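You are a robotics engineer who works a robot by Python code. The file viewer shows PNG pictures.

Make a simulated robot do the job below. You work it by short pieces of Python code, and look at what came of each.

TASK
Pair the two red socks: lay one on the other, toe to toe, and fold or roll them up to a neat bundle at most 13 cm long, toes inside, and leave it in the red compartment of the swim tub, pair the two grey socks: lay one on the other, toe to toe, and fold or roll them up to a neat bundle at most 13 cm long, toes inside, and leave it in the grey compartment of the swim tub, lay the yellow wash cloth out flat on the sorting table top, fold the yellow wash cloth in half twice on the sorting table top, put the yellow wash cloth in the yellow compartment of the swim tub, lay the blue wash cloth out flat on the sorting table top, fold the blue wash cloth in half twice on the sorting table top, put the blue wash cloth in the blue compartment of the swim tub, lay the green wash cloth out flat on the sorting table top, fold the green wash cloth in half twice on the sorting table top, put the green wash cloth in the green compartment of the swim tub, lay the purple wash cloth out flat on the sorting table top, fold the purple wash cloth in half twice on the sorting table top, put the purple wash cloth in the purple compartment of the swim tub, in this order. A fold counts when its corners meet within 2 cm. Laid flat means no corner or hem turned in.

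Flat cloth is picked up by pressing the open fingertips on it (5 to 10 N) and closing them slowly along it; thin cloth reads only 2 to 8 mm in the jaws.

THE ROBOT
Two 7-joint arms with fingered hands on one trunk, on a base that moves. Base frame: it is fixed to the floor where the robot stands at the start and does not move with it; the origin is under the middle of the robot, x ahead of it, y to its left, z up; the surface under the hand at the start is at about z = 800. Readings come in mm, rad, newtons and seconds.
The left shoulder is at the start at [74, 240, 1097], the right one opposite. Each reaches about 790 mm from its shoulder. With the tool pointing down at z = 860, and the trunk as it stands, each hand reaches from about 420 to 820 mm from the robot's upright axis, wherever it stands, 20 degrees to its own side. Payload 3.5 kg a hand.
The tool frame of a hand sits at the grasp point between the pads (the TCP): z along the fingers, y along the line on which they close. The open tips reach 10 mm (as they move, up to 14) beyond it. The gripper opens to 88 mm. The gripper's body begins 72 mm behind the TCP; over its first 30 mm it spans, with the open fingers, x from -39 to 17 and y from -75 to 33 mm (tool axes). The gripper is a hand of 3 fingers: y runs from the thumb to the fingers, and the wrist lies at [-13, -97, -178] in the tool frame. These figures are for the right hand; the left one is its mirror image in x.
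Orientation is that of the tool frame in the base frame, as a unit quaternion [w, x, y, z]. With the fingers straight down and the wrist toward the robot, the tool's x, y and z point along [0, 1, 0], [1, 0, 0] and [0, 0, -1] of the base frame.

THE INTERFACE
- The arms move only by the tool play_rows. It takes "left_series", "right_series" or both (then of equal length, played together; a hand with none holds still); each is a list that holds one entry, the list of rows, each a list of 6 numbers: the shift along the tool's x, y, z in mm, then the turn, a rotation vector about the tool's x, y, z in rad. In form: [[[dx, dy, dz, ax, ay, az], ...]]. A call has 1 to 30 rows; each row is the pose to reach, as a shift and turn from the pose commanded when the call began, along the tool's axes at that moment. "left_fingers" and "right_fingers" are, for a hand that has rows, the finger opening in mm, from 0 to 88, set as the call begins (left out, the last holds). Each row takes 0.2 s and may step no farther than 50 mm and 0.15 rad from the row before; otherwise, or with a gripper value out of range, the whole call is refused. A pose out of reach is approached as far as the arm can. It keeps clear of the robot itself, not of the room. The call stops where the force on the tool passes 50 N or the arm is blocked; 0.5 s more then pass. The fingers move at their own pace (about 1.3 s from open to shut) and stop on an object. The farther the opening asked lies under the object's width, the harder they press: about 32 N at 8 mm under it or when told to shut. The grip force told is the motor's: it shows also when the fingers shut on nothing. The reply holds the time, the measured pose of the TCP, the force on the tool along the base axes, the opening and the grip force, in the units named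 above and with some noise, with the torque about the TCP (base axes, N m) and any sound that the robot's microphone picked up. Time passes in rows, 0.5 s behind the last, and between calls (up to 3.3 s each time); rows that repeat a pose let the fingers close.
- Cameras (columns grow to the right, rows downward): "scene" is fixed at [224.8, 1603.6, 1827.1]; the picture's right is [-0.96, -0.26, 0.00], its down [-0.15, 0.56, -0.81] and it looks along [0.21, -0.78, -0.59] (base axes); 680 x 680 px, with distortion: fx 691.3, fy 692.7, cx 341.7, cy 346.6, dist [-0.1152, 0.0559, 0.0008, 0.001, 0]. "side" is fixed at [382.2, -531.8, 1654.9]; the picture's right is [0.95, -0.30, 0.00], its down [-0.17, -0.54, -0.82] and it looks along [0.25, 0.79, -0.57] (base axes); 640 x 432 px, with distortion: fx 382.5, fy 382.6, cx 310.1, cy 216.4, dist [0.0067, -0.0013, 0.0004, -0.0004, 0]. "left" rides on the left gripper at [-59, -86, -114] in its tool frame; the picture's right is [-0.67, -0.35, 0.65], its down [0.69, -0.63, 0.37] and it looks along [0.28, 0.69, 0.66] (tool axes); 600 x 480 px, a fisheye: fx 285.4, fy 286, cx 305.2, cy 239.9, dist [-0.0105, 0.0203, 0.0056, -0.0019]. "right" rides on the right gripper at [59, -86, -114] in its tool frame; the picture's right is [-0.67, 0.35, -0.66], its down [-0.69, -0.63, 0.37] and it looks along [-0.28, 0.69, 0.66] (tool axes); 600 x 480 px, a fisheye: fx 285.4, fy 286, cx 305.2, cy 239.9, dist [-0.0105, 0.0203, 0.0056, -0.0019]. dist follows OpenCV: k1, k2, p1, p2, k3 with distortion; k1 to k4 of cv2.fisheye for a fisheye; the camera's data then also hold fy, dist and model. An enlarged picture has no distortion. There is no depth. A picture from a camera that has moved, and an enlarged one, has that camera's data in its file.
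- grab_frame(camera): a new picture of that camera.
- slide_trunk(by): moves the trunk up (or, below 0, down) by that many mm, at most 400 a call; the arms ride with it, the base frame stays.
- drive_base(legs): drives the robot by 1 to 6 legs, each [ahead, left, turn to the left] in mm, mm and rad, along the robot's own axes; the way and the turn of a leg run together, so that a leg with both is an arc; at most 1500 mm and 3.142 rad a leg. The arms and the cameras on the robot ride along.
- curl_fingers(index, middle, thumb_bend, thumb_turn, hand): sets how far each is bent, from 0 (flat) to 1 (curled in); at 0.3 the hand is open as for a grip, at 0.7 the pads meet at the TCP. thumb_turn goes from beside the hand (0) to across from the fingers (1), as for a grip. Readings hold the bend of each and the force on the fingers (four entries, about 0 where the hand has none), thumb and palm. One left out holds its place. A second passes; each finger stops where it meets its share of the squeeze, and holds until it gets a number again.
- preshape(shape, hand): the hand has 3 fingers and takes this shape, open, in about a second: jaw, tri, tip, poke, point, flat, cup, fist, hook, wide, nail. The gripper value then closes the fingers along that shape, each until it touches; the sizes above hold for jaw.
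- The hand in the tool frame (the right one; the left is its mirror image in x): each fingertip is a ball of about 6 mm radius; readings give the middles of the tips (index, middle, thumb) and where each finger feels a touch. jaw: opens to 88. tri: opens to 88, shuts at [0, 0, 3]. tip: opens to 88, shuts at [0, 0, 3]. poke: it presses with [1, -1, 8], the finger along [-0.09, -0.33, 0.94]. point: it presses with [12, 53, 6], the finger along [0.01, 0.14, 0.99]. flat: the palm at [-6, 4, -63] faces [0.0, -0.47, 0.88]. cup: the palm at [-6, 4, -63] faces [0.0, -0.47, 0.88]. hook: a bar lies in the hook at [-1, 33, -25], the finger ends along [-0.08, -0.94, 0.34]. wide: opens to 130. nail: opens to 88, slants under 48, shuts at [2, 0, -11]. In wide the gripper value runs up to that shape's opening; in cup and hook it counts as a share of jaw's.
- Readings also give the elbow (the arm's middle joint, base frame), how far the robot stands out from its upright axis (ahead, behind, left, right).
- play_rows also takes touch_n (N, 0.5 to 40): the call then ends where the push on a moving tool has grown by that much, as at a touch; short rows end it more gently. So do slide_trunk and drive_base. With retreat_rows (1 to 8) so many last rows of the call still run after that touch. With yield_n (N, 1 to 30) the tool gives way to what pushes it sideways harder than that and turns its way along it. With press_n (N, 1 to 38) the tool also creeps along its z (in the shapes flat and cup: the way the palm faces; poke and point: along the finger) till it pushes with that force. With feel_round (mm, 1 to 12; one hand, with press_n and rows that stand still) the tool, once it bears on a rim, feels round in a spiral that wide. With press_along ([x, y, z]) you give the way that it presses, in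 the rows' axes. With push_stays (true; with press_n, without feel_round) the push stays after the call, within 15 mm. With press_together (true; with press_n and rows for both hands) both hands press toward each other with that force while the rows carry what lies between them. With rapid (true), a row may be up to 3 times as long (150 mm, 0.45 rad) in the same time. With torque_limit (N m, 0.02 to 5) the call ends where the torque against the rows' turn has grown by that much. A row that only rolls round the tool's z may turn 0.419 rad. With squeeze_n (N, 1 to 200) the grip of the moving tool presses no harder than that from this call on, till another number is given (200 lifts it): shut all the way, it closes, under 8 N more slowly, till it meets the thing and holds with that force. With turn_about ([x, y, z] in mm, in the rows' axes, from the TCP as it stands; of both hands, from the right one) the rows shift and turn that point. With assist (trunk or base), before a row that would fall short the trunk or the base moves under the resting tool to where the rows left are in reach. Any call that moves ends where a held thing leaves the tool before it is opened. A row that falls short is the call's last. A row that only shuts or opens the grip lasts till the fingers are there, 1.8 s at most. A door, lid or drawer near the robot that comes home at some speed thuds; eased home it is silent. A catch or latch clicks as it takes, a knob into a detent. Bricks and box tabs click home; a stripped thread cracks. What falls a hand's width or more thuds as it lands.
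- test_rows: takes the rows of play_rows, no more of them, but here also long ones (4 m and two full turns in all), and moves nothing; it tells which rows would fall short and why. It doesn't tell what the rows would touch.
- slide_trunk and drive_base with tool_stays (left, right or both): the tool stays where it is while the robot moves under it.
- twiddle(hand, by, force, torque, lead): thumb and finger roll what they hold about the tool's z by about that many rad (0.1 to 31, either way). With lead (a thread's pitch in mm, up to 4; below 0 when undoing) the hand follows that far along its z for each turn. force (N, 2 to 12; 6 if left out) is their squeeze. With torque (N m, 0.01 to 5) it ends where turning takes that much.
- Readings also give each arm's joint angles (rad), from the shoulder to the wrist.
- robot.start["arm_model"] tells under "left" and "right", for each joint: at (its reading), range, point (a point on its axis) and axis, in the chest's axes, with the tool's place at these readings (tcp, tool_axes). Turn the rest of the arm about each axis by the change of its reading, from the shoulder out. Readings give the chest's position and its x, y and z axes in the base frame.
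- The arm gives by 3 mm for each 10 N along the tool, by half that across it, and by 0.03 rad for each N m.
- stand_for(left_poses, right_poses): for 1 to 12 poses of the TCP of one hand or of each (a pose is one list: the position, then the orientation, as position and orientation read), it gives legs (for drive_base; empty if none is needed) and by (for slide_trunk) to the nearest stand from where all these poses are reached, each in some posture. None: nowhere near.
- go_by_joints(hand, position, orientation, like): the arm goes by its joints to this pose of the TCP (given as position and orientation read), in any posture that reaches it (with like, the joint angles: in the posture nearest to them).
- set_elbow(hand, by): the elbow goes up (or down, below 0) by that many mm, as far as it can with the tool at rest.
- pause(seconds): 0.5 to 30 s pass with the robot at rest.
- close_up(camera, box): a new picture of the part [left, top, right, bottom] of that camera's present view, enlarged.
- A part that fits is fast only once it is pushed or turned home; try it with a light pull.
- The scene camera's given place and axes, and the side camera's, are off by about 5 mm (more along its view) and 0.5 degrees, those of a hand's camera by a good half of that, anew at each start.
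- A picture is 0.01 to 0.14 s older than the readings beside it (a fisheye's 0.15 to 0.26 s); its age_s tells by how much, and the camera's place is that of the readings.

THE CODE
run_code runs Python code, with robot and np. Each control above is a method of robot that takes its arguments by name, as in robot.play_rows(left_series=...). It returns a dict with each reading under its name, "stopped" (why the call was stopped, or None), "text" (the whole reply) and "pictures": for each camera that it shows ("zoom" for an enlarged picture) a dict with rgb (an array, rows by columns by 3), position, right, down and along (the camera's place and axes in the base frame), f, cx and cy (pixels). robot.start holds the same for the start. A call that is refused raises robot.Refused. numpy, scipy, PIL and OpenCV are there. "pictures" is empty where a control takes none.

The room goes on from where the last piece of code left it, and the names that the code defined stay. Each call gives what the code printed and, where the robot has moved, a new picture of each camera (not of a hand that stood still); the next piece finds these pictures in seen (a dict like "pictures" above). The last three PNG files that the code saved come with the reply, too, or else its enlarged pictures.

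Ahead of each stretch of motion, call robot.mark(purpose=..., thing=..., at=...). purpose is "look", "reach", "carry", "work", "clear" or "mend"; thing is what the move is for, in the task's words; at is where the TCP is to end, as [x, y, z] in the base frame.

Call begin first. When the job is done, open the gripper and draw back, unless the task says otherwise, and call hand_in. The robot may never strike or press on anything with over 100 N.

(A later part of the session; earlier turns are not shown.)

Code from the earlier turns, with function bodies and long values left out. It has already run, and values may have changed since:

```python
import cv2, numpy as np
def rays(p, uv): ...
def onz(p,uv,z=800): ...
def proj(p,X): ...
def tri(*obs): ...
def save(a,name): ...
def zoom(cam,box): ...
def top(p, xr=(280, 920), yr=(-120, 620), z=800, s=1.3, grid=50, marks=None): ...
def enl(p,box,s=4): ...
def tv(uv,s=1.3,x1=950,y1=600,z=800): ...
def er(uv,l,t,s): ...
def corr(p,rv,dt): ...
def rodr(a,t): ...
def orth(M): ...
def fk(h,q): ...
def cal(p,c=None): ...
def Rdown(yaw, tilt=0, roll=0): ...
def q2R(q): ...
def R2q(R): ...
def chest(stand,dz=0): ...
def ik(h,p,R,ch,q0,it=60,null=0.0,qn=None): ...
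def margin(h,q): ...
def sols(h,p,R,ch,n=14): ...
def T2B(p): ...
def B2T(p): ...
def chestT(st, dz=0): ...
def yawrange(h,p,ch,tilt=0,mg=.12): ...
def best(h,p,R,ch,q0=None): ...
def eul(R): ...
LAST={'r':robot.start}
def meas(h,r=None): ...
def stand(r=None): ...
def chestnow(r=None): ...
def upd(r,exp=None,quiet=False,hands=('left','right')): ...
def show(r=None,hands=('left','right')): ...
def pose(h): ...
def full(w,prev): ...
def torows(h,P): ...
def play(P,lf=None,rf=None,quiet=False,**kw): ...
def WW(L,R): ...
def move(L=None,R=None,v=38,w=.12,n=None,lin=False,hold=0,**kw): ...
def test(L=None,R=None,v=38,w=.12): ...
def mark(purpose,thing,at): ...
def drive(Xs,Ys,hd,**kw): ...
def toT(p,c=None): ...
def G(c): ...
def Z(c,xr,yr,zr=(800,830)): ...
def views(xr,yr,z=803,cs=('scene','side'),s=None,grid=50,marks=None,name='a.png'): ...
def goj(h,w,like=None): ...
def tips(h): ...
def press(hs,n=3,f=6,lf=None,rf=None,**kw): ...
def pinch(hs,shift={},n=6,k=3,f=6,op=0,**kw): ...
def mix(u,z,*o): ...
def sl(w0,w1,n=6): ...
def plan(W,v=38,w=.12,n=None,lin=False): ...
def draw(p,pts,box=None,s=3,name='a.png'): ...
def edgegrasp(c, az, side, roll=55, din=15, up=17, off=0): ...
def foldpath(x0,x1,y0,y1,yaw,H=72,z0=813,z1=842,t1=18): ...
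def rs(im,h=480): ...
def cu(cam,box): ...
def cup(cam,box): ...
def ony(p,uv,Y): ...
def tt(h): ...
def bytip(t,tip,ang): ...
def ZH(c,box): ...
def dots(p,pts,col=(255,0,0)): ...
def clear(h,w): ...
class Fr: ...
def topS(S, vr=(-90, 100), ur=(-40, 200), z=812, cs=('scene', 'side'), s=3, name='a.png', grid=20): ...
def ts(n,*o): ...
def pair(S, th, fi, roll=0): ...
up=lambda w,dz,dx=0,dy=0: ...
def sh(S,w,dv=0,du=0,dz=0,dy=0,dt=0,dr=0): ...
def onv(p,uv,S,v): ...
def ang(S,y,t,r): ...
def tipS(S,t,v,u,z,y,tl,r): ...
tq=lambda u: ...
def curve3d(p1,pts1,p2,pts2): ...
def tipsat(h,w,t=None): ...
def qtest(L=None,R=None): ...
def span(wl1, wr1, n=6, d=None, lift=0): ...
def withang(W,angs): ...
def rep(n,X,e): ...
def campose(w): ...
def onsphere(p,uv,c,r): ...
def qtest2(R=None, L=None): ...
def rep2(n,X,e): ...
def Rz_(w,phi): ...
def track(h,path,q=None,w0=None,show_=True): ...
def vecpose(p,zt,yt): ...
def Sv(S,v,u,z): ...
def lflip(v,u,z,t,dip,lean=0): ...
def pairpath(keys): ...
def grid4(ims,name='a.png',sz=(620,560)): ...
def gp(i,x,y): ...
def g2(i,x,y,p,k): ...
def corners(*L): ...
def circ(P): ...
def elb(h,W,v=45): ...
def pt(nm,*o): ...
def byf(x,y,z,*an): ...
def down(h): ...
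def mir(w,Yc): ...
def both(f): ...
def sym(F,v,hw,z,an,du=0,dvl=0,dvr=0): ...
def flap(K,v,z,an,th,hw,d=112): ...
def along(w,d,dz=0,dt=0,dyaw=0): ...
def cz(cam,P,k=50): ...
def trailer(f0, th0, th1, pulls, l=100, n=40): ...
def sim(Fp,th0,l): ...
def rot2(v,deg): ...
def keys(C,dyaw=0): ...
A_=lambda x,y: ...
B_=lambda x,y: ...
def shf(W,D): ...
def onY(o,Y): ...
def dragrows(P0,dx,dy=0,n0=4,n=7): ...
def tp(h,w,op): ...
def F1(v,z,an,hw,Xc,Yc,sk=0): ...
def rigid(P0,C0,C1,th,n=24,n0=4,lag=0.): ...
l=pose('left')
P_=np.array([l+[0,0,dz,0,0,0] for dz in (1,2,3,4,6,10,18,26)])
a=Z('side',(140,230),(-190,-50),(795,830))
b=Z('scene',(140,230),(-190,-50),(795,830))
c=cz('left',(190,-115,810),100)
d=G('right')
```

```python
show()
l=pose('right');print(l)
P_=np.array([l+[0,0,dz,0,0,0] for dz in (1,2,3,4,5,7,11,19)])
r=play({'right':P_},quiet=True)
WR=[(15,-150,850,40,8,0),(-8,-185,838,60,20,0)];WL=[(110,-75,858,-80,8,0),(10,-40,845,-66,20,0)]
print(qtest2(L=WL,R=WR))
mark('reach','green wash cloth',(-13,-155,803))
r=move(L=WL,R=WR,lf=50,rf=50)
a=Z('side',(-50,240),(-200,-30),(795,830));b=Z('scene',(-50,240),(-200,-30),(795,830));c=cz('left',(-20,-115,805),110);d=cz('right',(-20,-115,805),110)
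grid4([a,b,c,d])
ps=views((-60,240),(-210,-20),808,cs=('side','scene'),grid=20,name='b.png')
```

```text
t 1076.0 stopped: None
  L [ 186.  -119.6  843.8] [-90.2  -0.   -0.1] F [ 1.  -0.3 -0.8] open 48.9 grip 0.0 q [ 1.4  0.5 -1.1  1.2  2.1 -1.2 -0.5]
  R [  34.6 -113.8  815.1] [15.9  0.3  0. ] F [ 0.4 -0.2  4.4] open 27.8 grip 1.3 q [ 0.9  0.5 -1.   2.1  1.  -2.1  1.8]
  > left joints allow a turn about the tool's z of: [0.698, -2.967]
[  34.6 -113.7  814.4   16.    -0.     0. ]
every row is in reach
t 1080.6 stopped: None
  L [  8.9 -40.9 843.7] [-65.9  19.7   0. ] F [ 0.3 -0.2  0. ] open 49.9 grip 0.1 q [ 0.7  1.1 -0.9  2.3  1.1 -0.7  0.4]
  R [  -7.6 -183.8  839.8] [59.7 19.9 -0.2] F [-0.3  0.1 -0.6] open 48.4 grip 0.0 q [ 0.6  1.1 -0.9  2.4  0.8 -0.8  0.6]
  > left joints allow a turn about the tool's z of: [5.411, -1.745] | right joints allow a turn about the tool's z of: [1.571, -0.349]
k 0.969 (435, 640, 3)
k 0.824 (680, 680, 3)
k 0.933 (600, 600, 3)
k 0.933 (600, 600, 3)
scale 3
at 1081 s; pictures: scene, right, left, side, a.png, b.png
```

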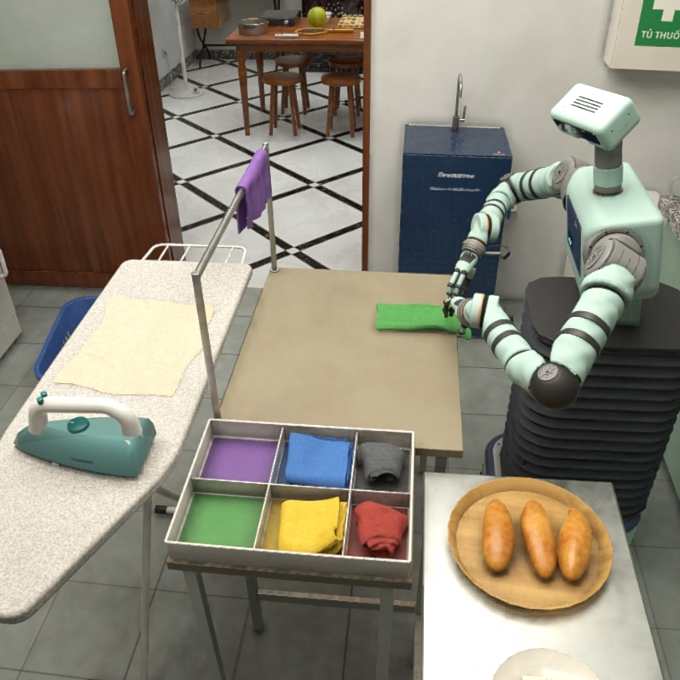

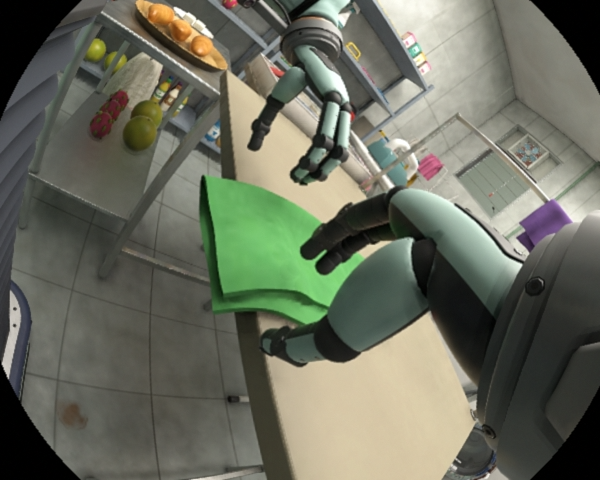

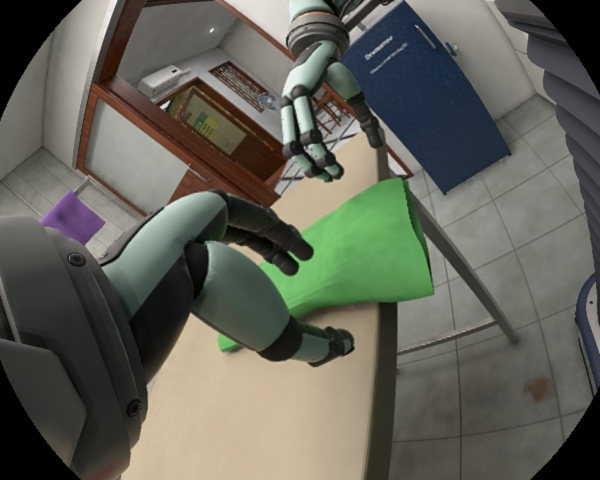

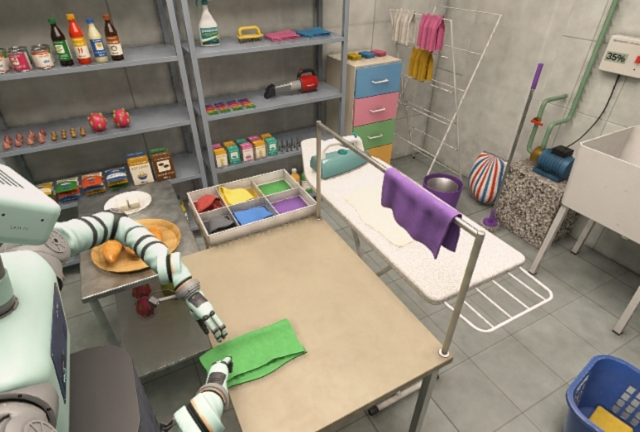

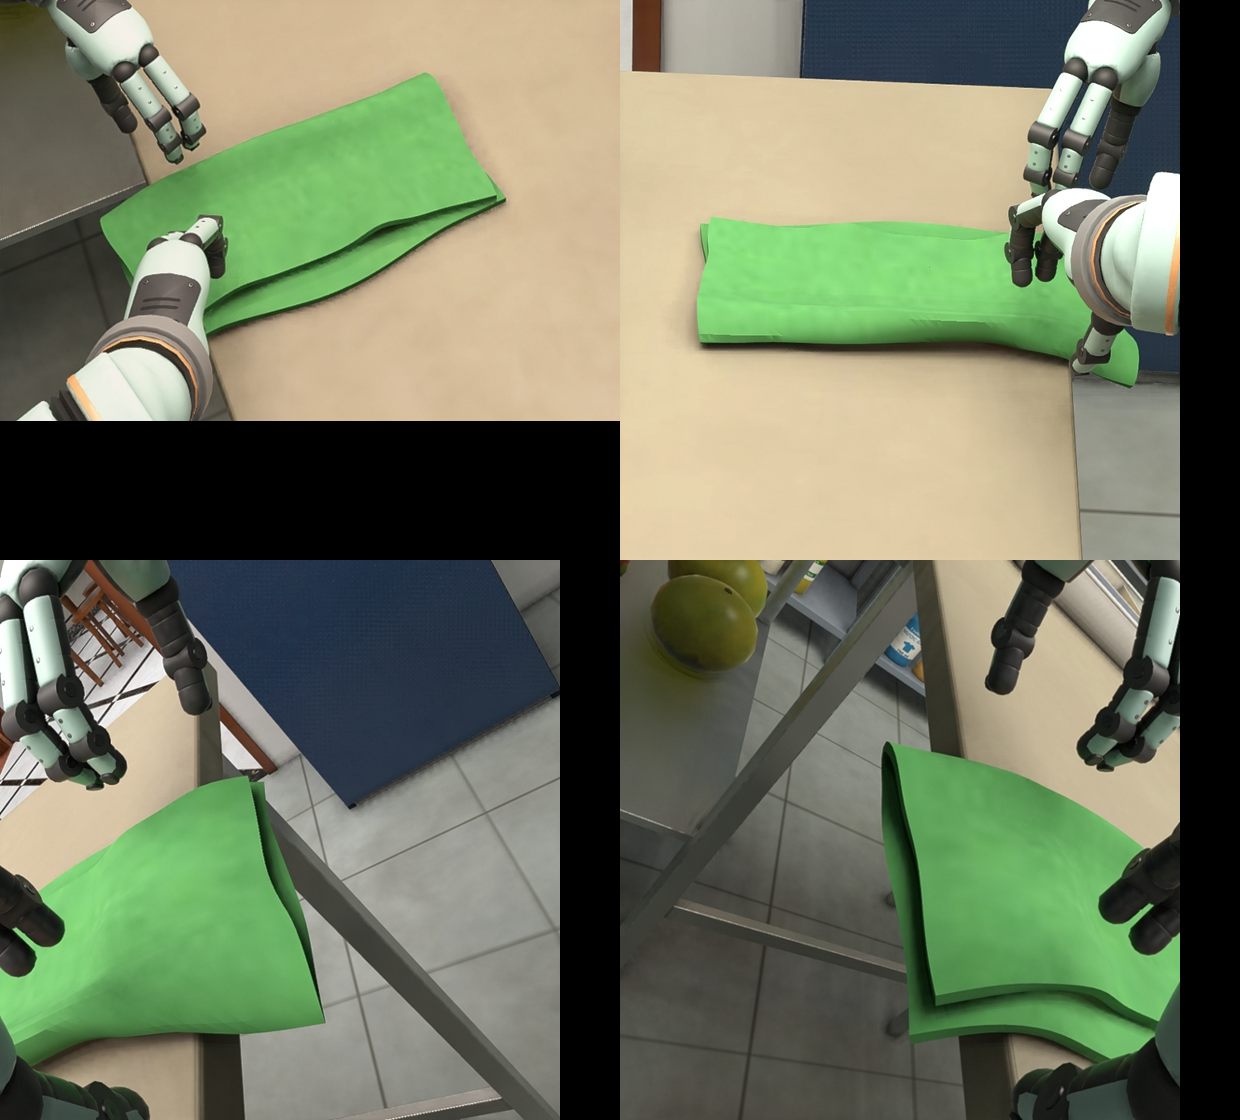

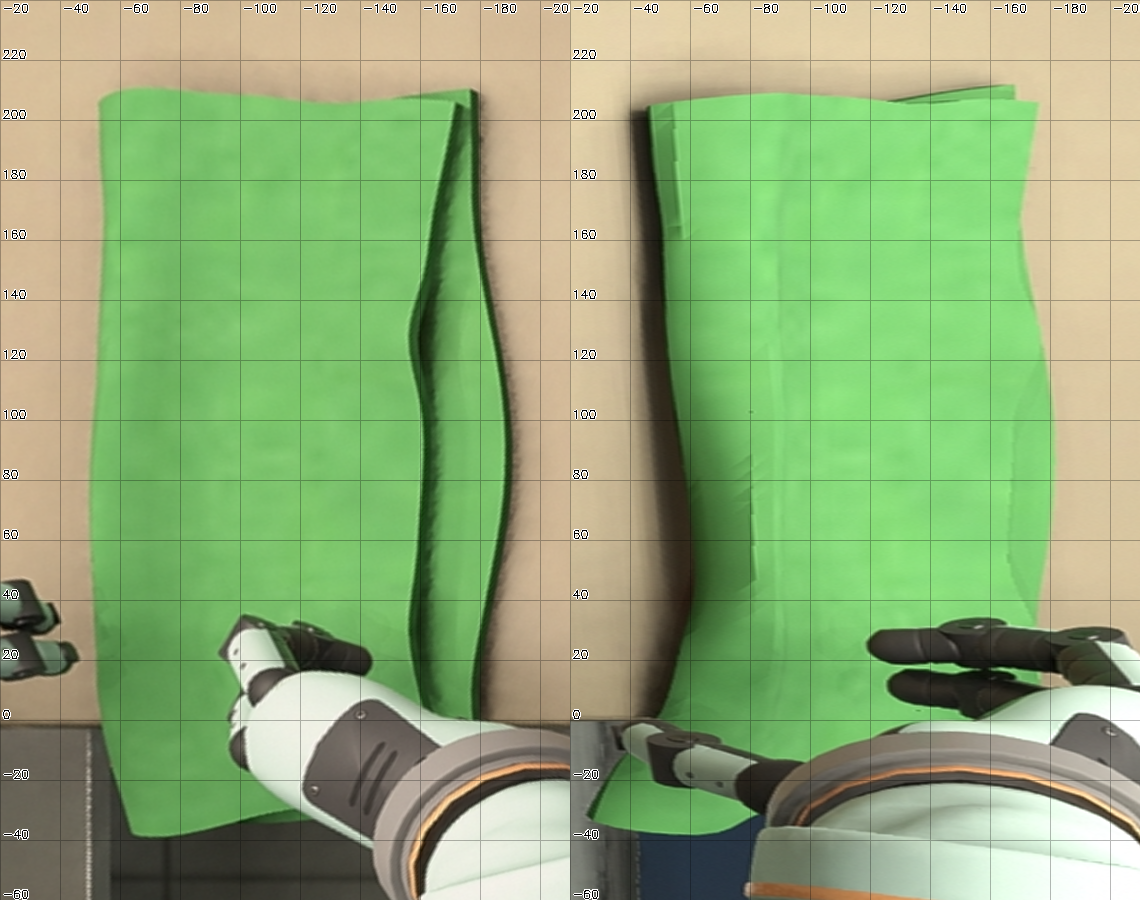

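```python
pt('crease near',gp(0,101,217),gp(1,1133,387),gp(2,325,1023),gp(3,888,743))
pt('T2 (top)',gp(2,248,776),gp(3,935,996));pt('T1 (bottom)',gp(2,263,782),gp(3,910,1032))
pt('far top',gp(0,496,195),gp(1,711,218));pt('far bot',gp(0,505,199),gp(1,701,224))
pt('far crease',gp(0,428,73),gp(1,699,335))
# side hems near the grip
for nm,uv,z in [('top',(990,990),807),('top',(1050,984),811),('top',(1100,993),811),('bot',(980,1028),803),('bot',(1040,1028),804.5),('bot',(1100,1050),804.5)]: print(nm,onz(*gp(3,*uv),z).round())
```

```text
crease near [-36. -50. 791.] [1.2, 1.0, 2.2, 3.2]
T2 (top) [ -26. -169.  799.] [1.6, 1.6]
T1 (bottom) [ -27. -176.  789.] [1.5, 1.5]
far top [ 205. -173.  809.] [0.2, 0.2]
far bot [ 211. -175.  803.] [0.2, 0.2]
far crease [207. -55. 807.] [1.2, 1.2]
top [ -11. -168.  807.]
top [  12. -162.  811.]
top [  39. -158.  811.]
bot [ -13. -179.  803.]
bot [  11. -175.  804.]
bot [  39. -177.  804.]
at 1081 s; pictures: none, as the robot has not moved
```

```python
WR=[(-13,-173,813,72,31,0),(-13,-163,804,76,36,0),(-12,-147,803,77,38,0)]
WL=[(-11,-42,822,-71,28,0),(-13,-46,808,-75,34,0),(-13,-54,804,-76,36,0)]
P=plan(WW(WL,WR),v=20)
for l,w in zip(P['left'],P['right']): print(tp('left',l,50).round().tolist(),tp('right',w,50).round().tolist())
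t=qtest2(L=WL,R=WR);print(t);assert 'every row' in t
r=play(P)
print(tips('left').round(),tips('right').round())
a=Z('side',(-50,60),(-200,-30),(780,830));b=Z('scene',(-50,60),(-200,-30),(780,830));c=cz('left',(-15,-115,805),110);d=cz('right',(-15,-140,805),110)
grid4([a,b,c,d])
```

```text
[[12.0, -71.0, 849.0], [25.0, -65.0, 849.0], [-7.0, -15.0, 827.0]] [[1.0, -154.0, 844.0], [13.0, -160.0, 844.0], [-22.0, -208.0, 821.0]]
[[3.0, -71.0, 844.0], [16.0, -66.0, 844.0], [-14.0, -15.0, 819.0]] [[-4.0, -151.0, 836.0], [9.0, -156.0, 836.0], [-22.0, -205.0, 809.0]]
[[-5.0, -71.0, 836.0], [8.0, -67.0, 836.0], [-19.0, -17.0, 807.0]] [[-8.0, -145.0, 828.0], [5.0, -150.0, 828.0], [-21.0, -199.0, 797.0]]
[[-10.0, -73.0, 825.0], [4.0, -69.0, 825.0], [-20.0, -21.0, 791.0]] [[-11.0, -138.0, 820.0], [3.0, -142.0, 820.0], [-19.0, -190.0, 785.0]]
[[-11.0, -79.0, 820.0], [3.0, -75.0, 820.0], [-19.0, -27.0, 784.0]] [[-11.0, -126.0, 820.0], [2.0, -129.0, 820.0], [-18.0, -176.0, 782.0]]
[[-11.0, -82.0, 820.0], [2.0, -79.0, 820.0], [-19.0, -31.0, 783.0]] [[-11.0, -120.0, 820.0], [3.0, -123.0, 820.0], [-17.0, -169.0, 781.0]]
every row is in reach
t 1082.4 stopped: None
  L [-10.6 -54.2 805.2] [-76.1  36.1  -0.1] F [-0.1  0.3 -0.8] open 49.9 grip 0.0 q [ 1.1  1.2 -1.6  2.1  1.1  0.2 -0.3]
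  R [ -11.3 -147.7  803.5] [77.  37.8 -0.3] F [1.1 0.3 0.1] open 48.4 grip 0.1 q [ 0.9  1.1 -1.4  2.1  0.9  0.2 -0.1]
  > left joints allow a turn about the tool's z of: [2.967, 0.0] | right joints allow a turn about the tool's z of: [1.571, -2.967]
[[-10. -82. 821.]
 [  5. -78. 820.]
 [-16. -30. 786.]] [[ -10. -121.  821.]
 [   2. -124.  821.]
 [ -17. -171.  782.]]
k 0.969 (435, 640, 3)
k 0.824 (680, 680, 3)
k 0.933 (600, 600, 3)
k 0.933 (600, 600, 3)
at 1082 s; pictures: scene, right, left, side, a.png
```

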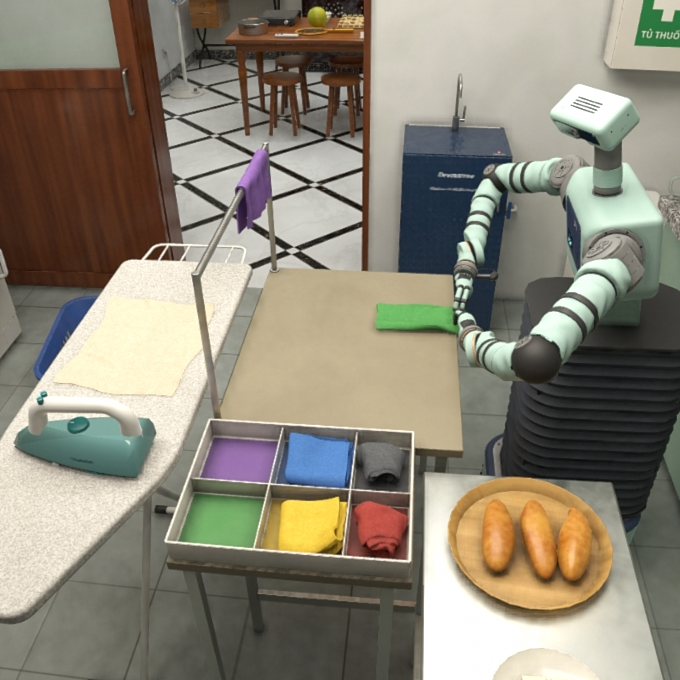

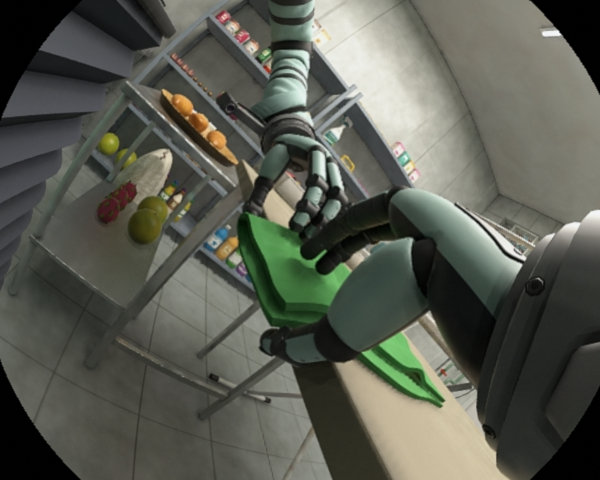

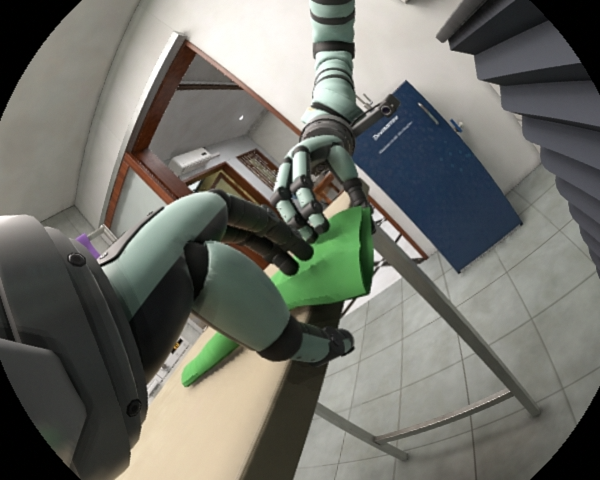

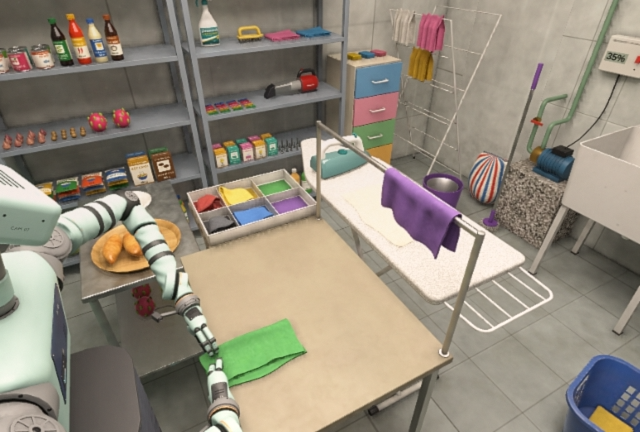

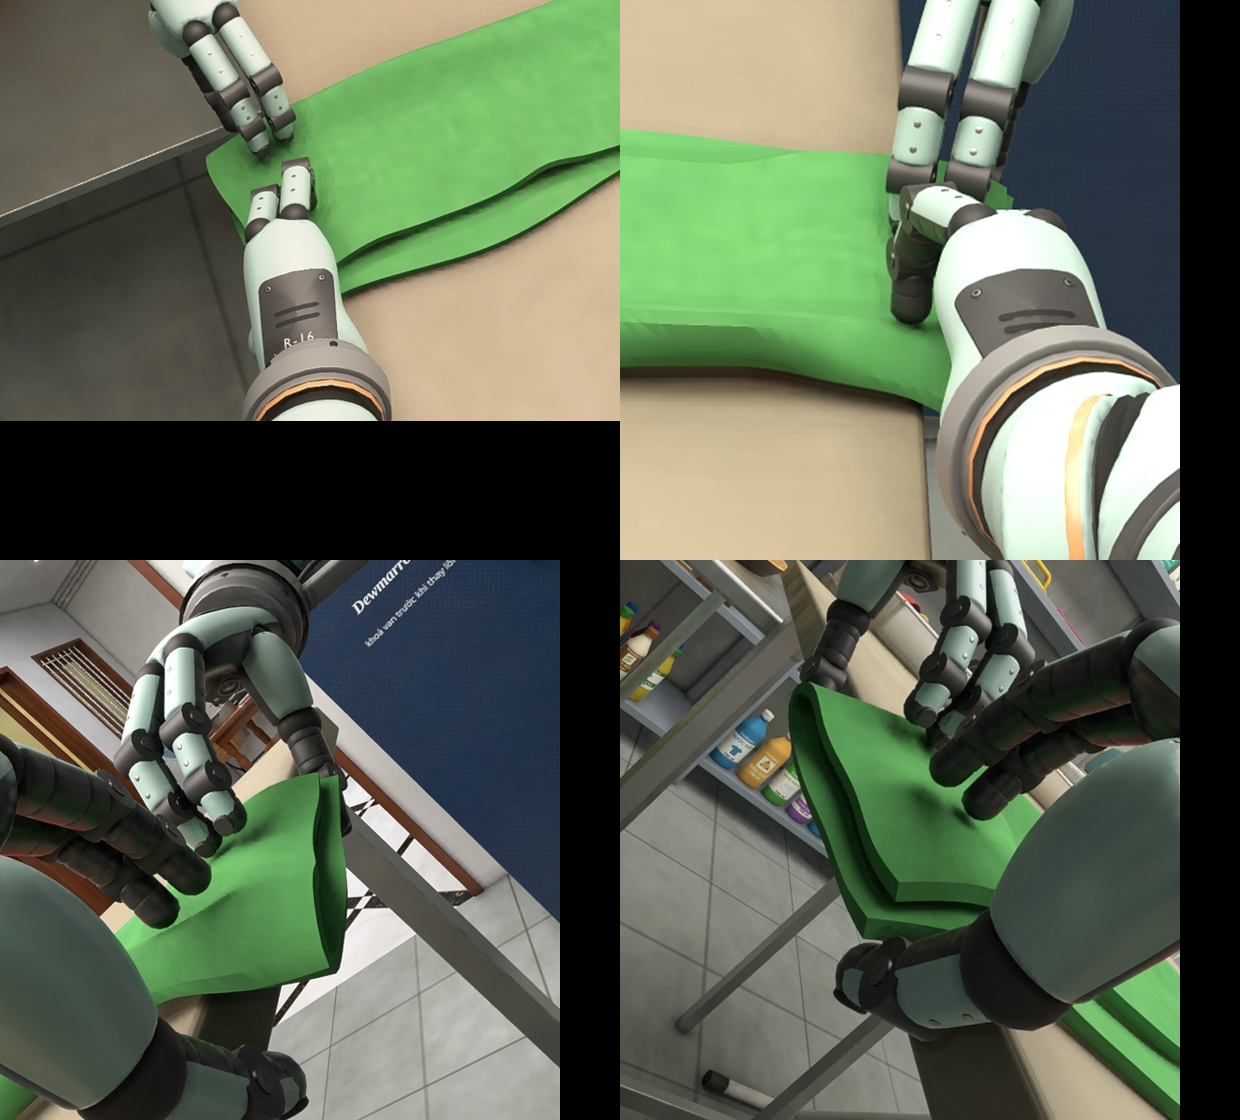

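```python
PR_=np.array([(-12+3*u,-147+1*u,803+14*u,77,38,0) for u in (.25,.5,.75,1,1,1)])
PL_=np.array([(-13-1*u,-54-18*u,804-1*u,-76-u,36+2*u,0) for u in (0.05,.2,.45,.75,.95,1)])
r=play({'left':PL_,'right':PR_},rf=0)
r=move(L=[(-12,-72,817,-77,38,0)],n=4,lin=True,lf=0,hold=4)
show()
a=Z('side',(-50,240),(-200,-30),(795,830));b=Z('scene',(-50,240),(-200,-30),(795,830));c=cz('left',(-15,-115,815),90);d=cz('right',(-15,-130,815),90)
grid4([a,b,c,d])
```

```text
t 1084.1 stopped: None
  L [-16.2 -70.4 804.2] [-76.6  38.1  -0.1] F [0.  0.6 0.8] open 49.9 grip 0.1 q [ 1.   1.1 -1.5  2.1  1.1  0.2 -0.3]
  R [ -10.6 -148.4  816.6] [77.1 37.8 -0.3] F [-0.4  0.8  0. ] open 9.4 grip 0.0 q [ 0.9  1.1 -1.4  2.1  0.9  0.1 -0. ]
  > left joints allow a turn about the tool's z of: [2.967, 0.0] | right joints allow a turn about the tool's z of: [1.571, -2.967]
t 1086.5 stopped: None
  L [-11.5 -73.3 817. ] [-77.1  38.2  -0.1] F [ 0.2 -1.7  1.2] open 0.0 grip 11.0 q [ 1.   1.1 -1.6  2.1  1.1  0.2 -0.3]
  > left joints allow a turn about the tool's z of: [2.967, 0.0]
t 1086.5 stopped: None
  L [-11.5 -73.3 817. ] [-77.1  38.2  -0.1] F [ 0.2 -1.7  1.2] open 0.0 grip 11.0 q [ 1.   1.1 -1.6  2.1  1.1  0.2 -0.3]
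  R [ -11.  -148.3  817. ] [77.1 37.8 -0.3] F [-1.3  1.3  2. ] open 0.0 grip 32.1 q [ 0.9  1.1 -1.4  2.1  0.9  0.1 -0. ]
  > left joints allow a turn about the tool's z of: [2.967, 0.0]
k 0.969 (435, 640, 3)
k 0.824 (680, 680, 3)
k 0.933 (600, 600, 3)
k 0.933 (600, 600, 3)
at 1087 s; pictures: scene, right, left, side, a.png
```

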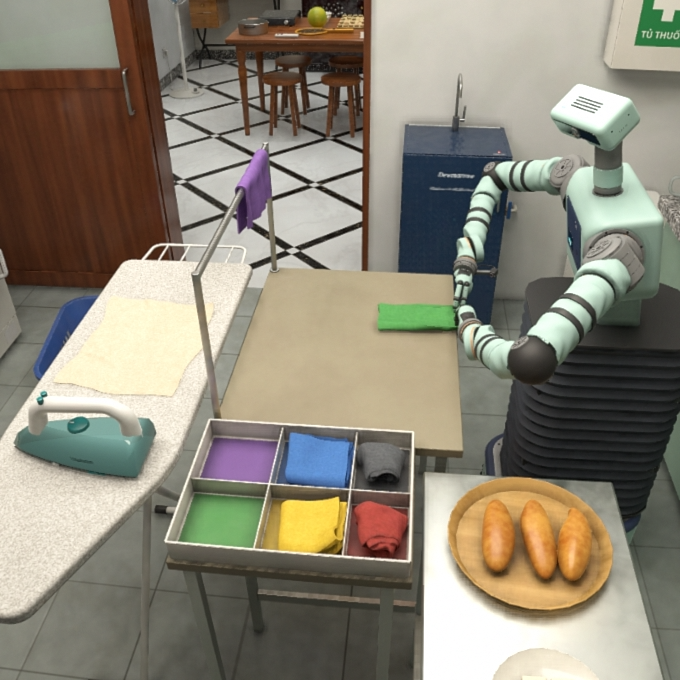

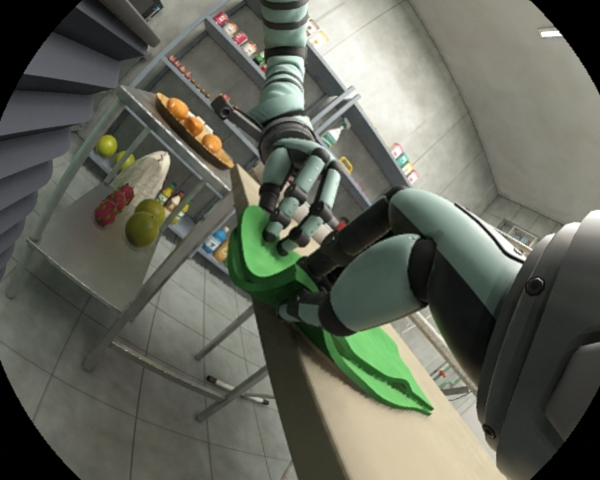

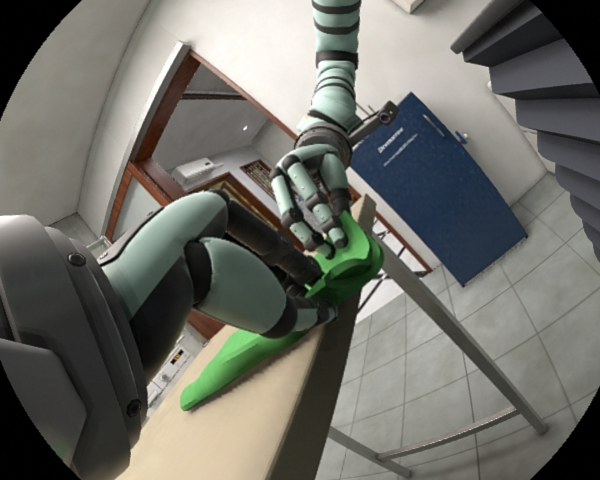

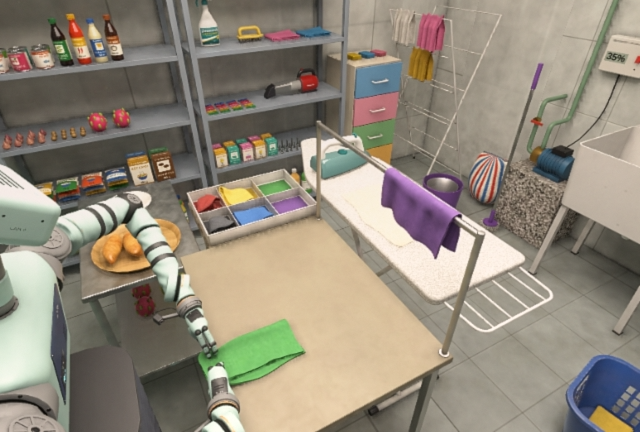

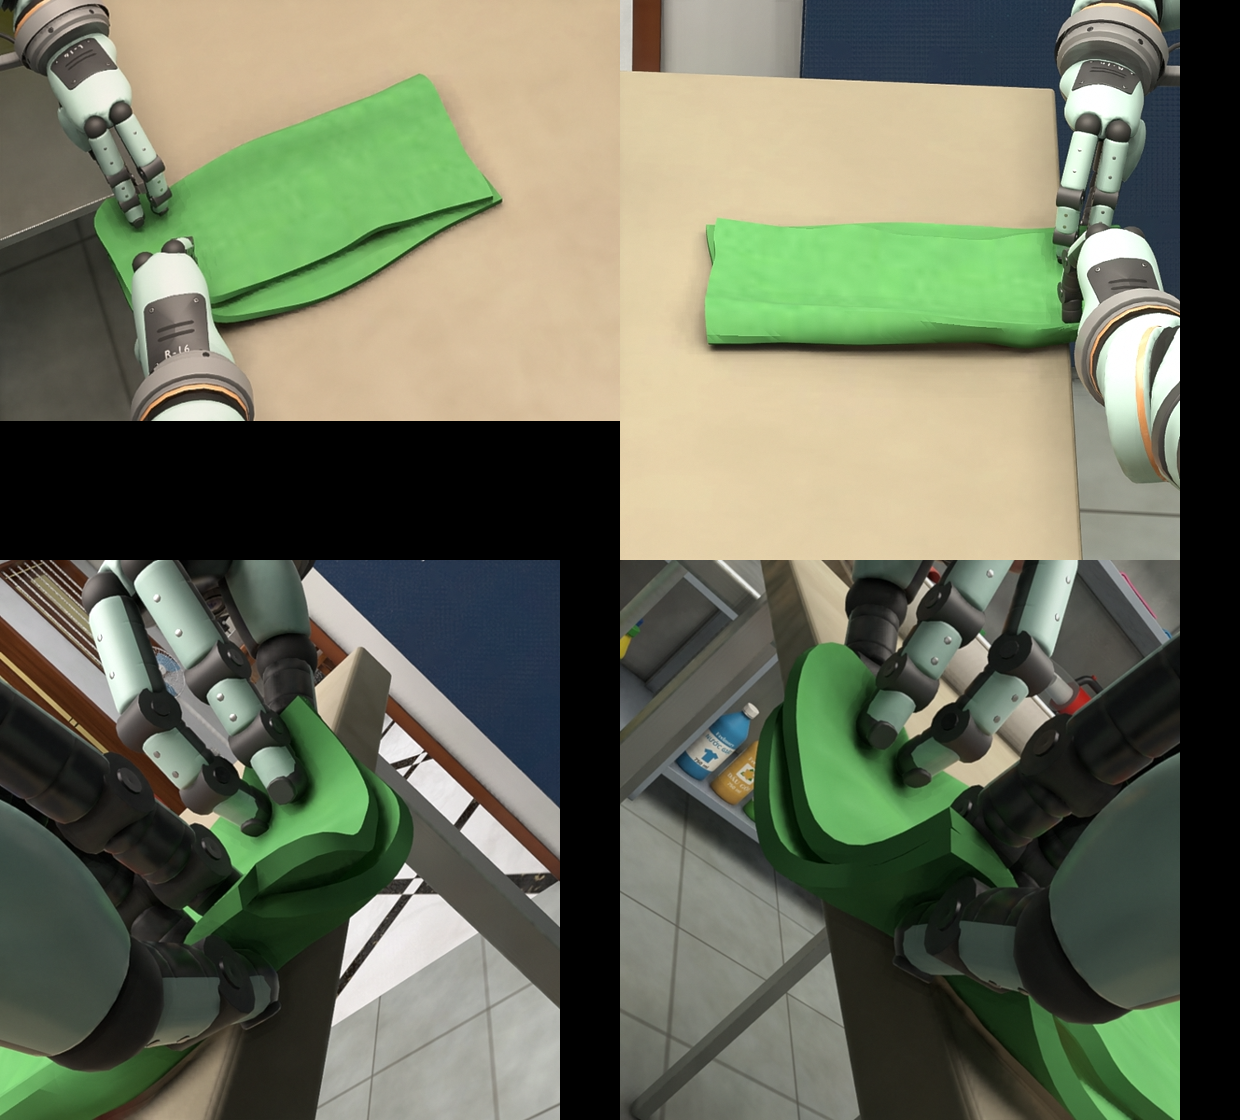

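```python
T3=pt('far top',gp(0,491,196),gp(1,718,218));T4=pt('far bot',gp(0,501,200),gp(1,707,226))
CF=pt('far crease',gp(0,419,74),gp(1,707,336))
K2=[(-6,848,-66,34,-22),(35,882,-35,20,-48),(107,893,8,-6,-58),(144,882,38,-25,-40),(165,864,55,-35,-22),(178,849,64,-40,-8),(183,836,68,-42,0)]
for k in K2:
    w=(k[0],0,k[1])+k[2:];cl=clear('left',w);print(k,'wrist',cl[3].round(),'cam',cl[5].round(),'low',cl[1].round())
for an in [(50,-42,0),(56,-42,0),(62,-42,0),(68,-36,0),(60,-36,0),(60,-42,-8)]:
    cl=clear('left',(0,0,0)+an);print(an,'wrist',cl[3].round(),'cam',cl[5].round())
def F2(k,hw,Yc,dx=0): return (k[0]+dx,Yc+hw,k[1])+tuple(k[2:]),(k[0]+dx,Yc-hw,k[1],-k[2],k[3],-k[4])
for hw in (38,41):
    WL,WR=map(list,zip(*[F2(k,hw,-111,-3) for k in K2]));print(hw,qtest2(L=WL,R=WR))
```

```text
far top [ 202. -172.  810.] [0.1, 0.1]
far bot [ 208. -174.  803.] [0.3, 0.3]
far crease [201. -53. 808.] [0.2, 0.2]
(-6, 848, -66, 34, -22) wrist [ -3. 187. 927.] cam [-75. 126. 906.] low [ 15. 109. 849.]
(35, 882, -35, 20, -48) wrist [ 11. 189. 952.] cam [-39. 107. 965.] low [ 18. 109. 874.]
(107, 893, 8, -6, -58) wrist [ -2. 144. 986.] cam [  25.   54. 1012.] low [129.  86. 895.]
(144, 882, 38, -25, -40) wrist [  41.   77. 1039.] cam [ 107.    7. 1032.] low [131.  86. 895.]
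(165, 864, 55, -35, -22) wrist [ 108.   55. 1051.] cam [ 176.   -5. 1018.] low [146.  83. 888.]
(178, 849, 64, -40, -8) wrist [ 161.   51. 1045.] cam [221.  -8. 997.] low [164.  82. 878.]
(183, 836, 68, -42, 0) wrist [ 189.   48. 1033.] cam [242. -11. 978.] low [174.  82. 867.]
(50, -42, 0) wrist [ 20.  44. 197.] cam [ 53. -28. 142.]
(56, -42, 0) wrist [ 16.  46. 197.] cam [ 56. -23. 142.]
(62, -42, 0) wrist [ 11.  48. 197.] cam [ 58. -17. 142.]
(68, -36, 0) wrist [ -2.  29. 201.] cam [ 54. -24. 143.]
(60, -36, 0) wrist [  2.  29. 201.] cam [ 50. -32. 143.]
(60, -42, -8) wrist [-10.  57. 195.] cam [ 45.  -6. 148.]
38 every row is in reach
41 every row is in reach
at 1087 s; pictures: scene, side
```

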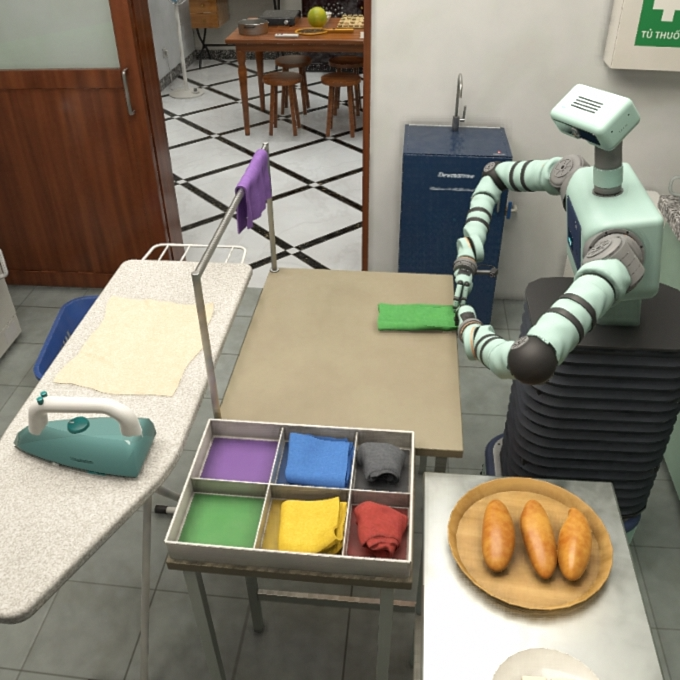

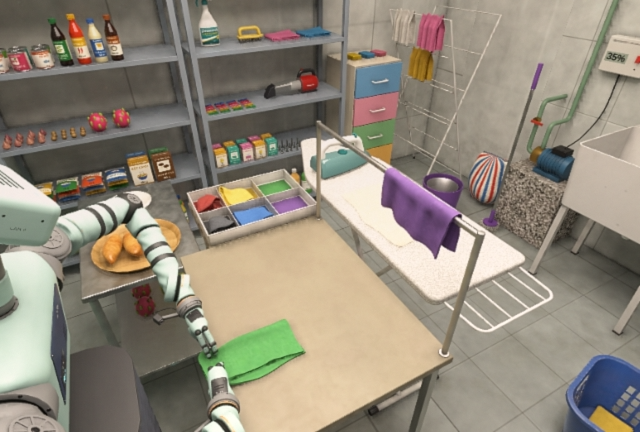

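```python
K2=[(-6,848,-66,34,-22),(35,882,-35,20,-48),(105,893,8,-6,-58),(143,882,38,-26,-41),(164,865,55,-37,-24),(177,850,64,-42,-11)]
WL=[];WR=[]
for i,k in enumerate(K2):
    l,w=F2(k,38.5,-111-i*.4);s_=min(1,i/4)
    WL.append(up(l,0,-5*s_));WR.append(up(w,0,1*s_))
t=qtest2(L=WL,R=WR);print(t);assert 'every row' in t
mark('work','green wash cloth',WR[-1])
r=move(L=WL,R=WR,v=30,w=.125)
a=Z('side',(70,230),(-200,-30),(795,850));b=Z('scene',(70,230),(-200,-30),(795,850));c=cz('left',(170,-112,820),130);d=cz('right',(170,-112,820),130)
grid4([a,b,c,d])
```

```text
every row is in reach
t 1093.5 stopped: None
  L [173.4 -75.4 849.6] [ 63.9 -42.4 -11. ] F [ 0.6 -0.3  0.8] open 0.0 grip 32.7 q [ 1.   0.4 -0.6  1.5  1.7 -2.3  2.9]
  R [ 178.4 -149.8  852. ] [-64.1 -41.8  10.8] F [-0.4 -0.3 -0.1] open 0.0 grip 32.1 q [ 1.1  0.4 -0.6  1.5  1.7 -2.2  2.9]
  > left joints allow a turn about the tool's z of: [3.491, 0.0] | right joints allow a turn about the tool's z of: [0.175, -3.316]
k 0.969 (435, 640, 3)
k 0.824 (680, 680, 3)
k 0.933 (600, 600, 3)
k 0.933 (600, 600, 3)
at 1094 s; pictures: scene, right, left, side, a.png
```

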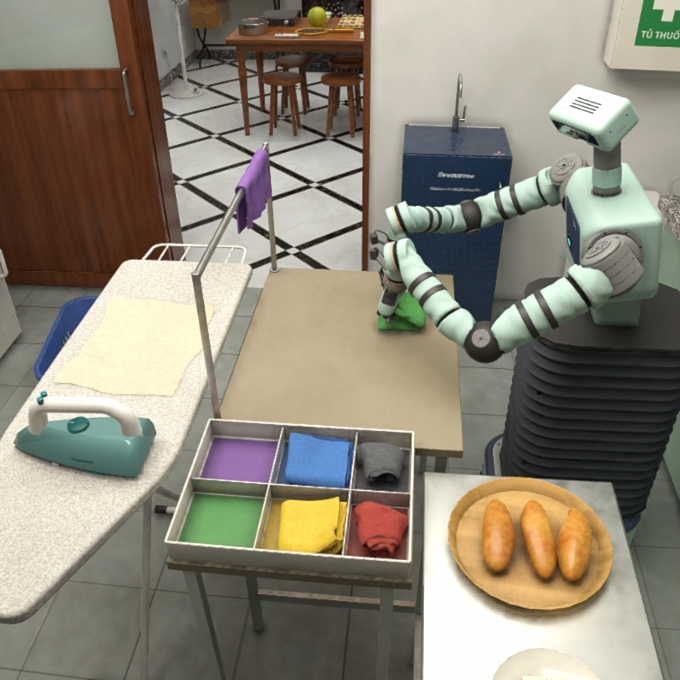

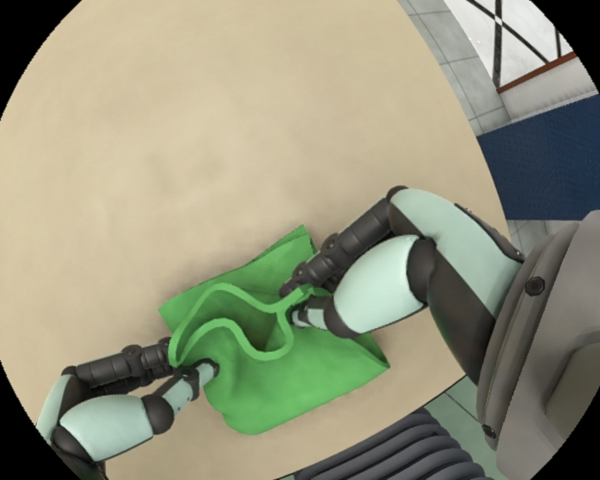

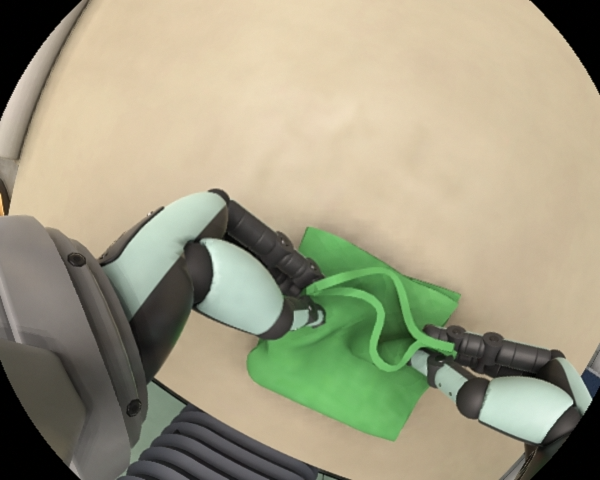

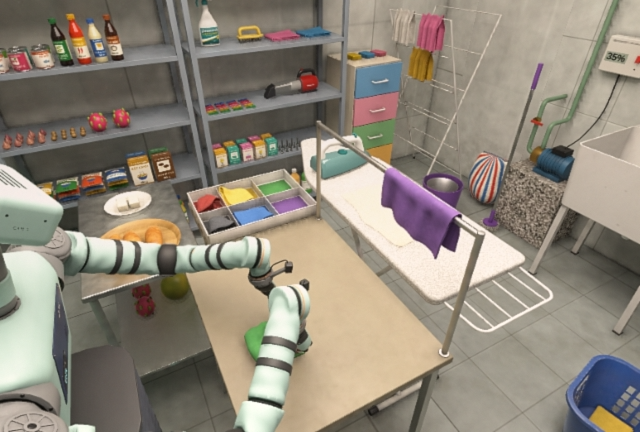

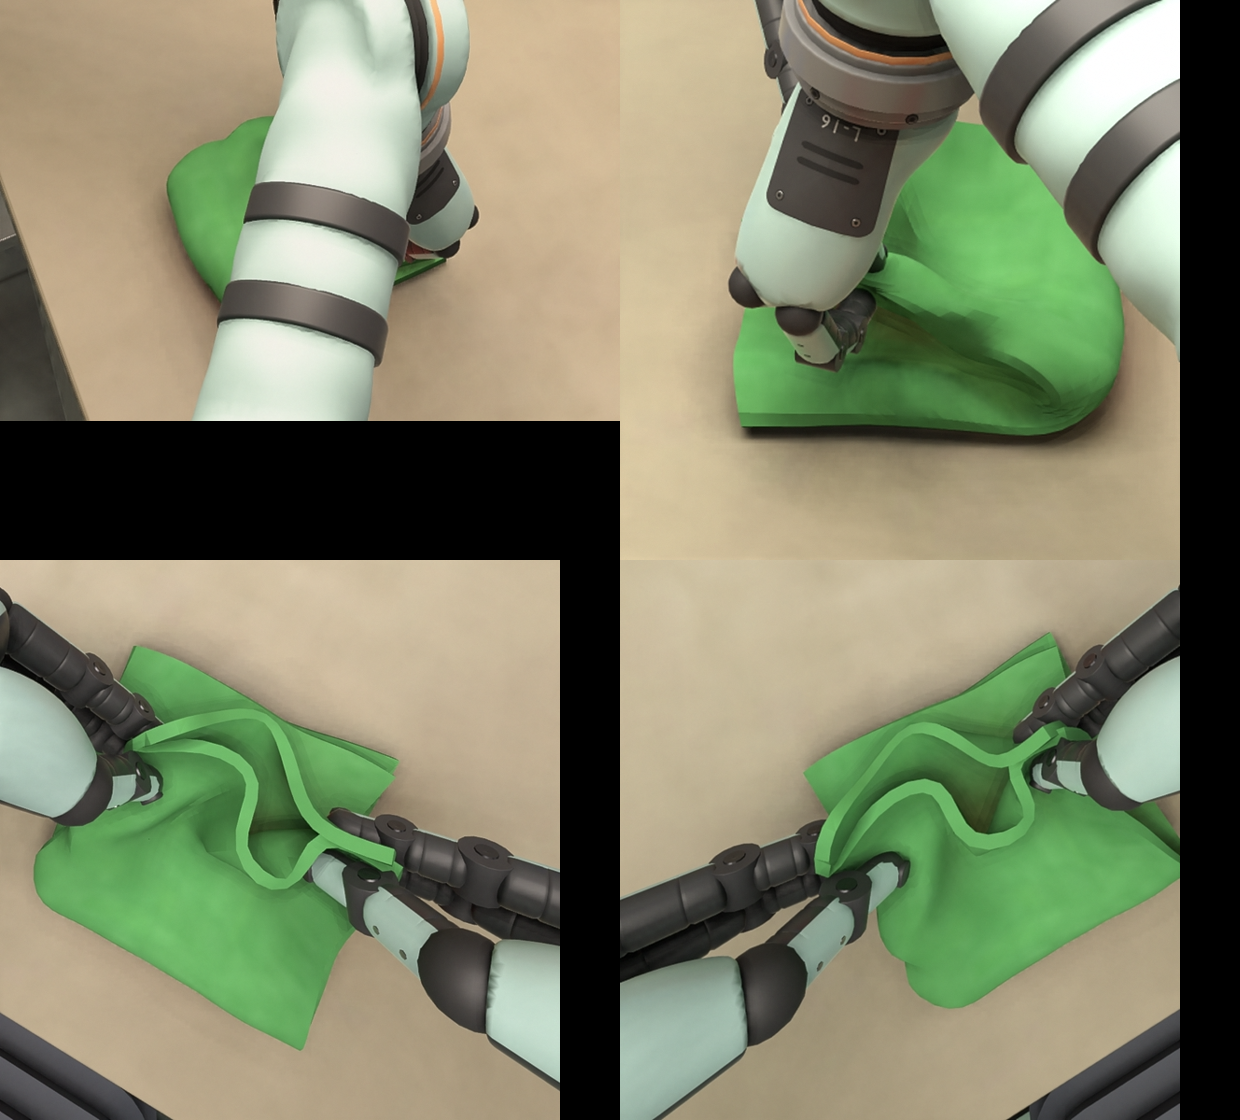

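```python
def curve(nm,L):
    P=np.array([tri(gp(2,*u),gp(3,*v))[0] for u,v in L]);e=[tri(gp(2,*u),gp(3,*v))[1][0] for u,v in L]
    print(nm,P.round().tolist(),e,'len',np.linalg.norm(np.diff(P,axis=0),axis=1).round());return P
curve('T2',[((137,742),(822,866)),((200,720),(858,788)),((262,715),(925,728)),((295,780),(965,748)),((322,828),(1005,765)),((393,857),(1058,730))])
curve('T1',[((137,745),(824,868)),((195,745),(868,812)),((243,770),(925,785)),((243,835),(955,815)),((275,885),(985,840)),((305,868),(1028,810)),((325,845),(1015,770)),((400,872),(1088,738))])
pt('T3',gp(2,394,775),gp(3,1056,645));pt('T4',gp(2,398,760),gp(3,1050,632));pt('CF',gp(2,135,646),gp(3,804,773))
pt('fold R',gp(2,303,1049),gp(3,1180,877))
print(onz(*gp(2,35,875),812).round(),onz(*gp(3,950,1007),812).round(),onY(gp(1,1123,330),-75).round())
print(tips('left').round(),tips('right').round())
ps=views((60,230),(-200,-30),810,cs=('left','right'),grid=20,name='b.png')
```

```text
T2 [[177.0, -72.0, 861.0], [191.0, -88.0, 849.0], [198.0, -111.0, 825.0], [187.0, -125.0, 849.0], [179.0, -136.0, 860.0], [182.0, -156.0, 863.0]] [0.9, 0.8, 3.1, 1.5, 2.0, 2.1] len [24. 34. 30. 17. 21.]
T1 [[176.0, -73.0, 861.0], [184.0, -90.0, 855.0], [182.0, -108.0, 851.0], [169.0, -115.0, 862.0], [166.0, -123.0, 880.0], [165.0, -136.0, 865.0], [176.0, -138.0, 862.0], [175.0, -164.0, 859.0]] [0.9, 0.8, 1.3, 1.4, 0.3, 3.4, 1.4, 4.2] len [20. 19. 18. 20. 20. 11. 26.]
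T3 [ 200. -176.  803.] [1.6, 1.6]
T4 [ 206. -177.  798.] [1.6, 1.6]
CF [199. -51. 800.] [1.5, 1.5]
fold R [ 102. -174.  847.] [1.4, 1.4]
[ 86. -58. 812.] [ 76. -60. 812.] [ 80. -75. 833.]
[[177. -79. 848.]
 [164. -72. 839.]
 [164. -80. 853.]] [[ 182. -144.  854.]
 [ 170. -153.  843.]
 [ 167. -145.  856.]]
scale 3
at 1094 s; pictures: b.png
```

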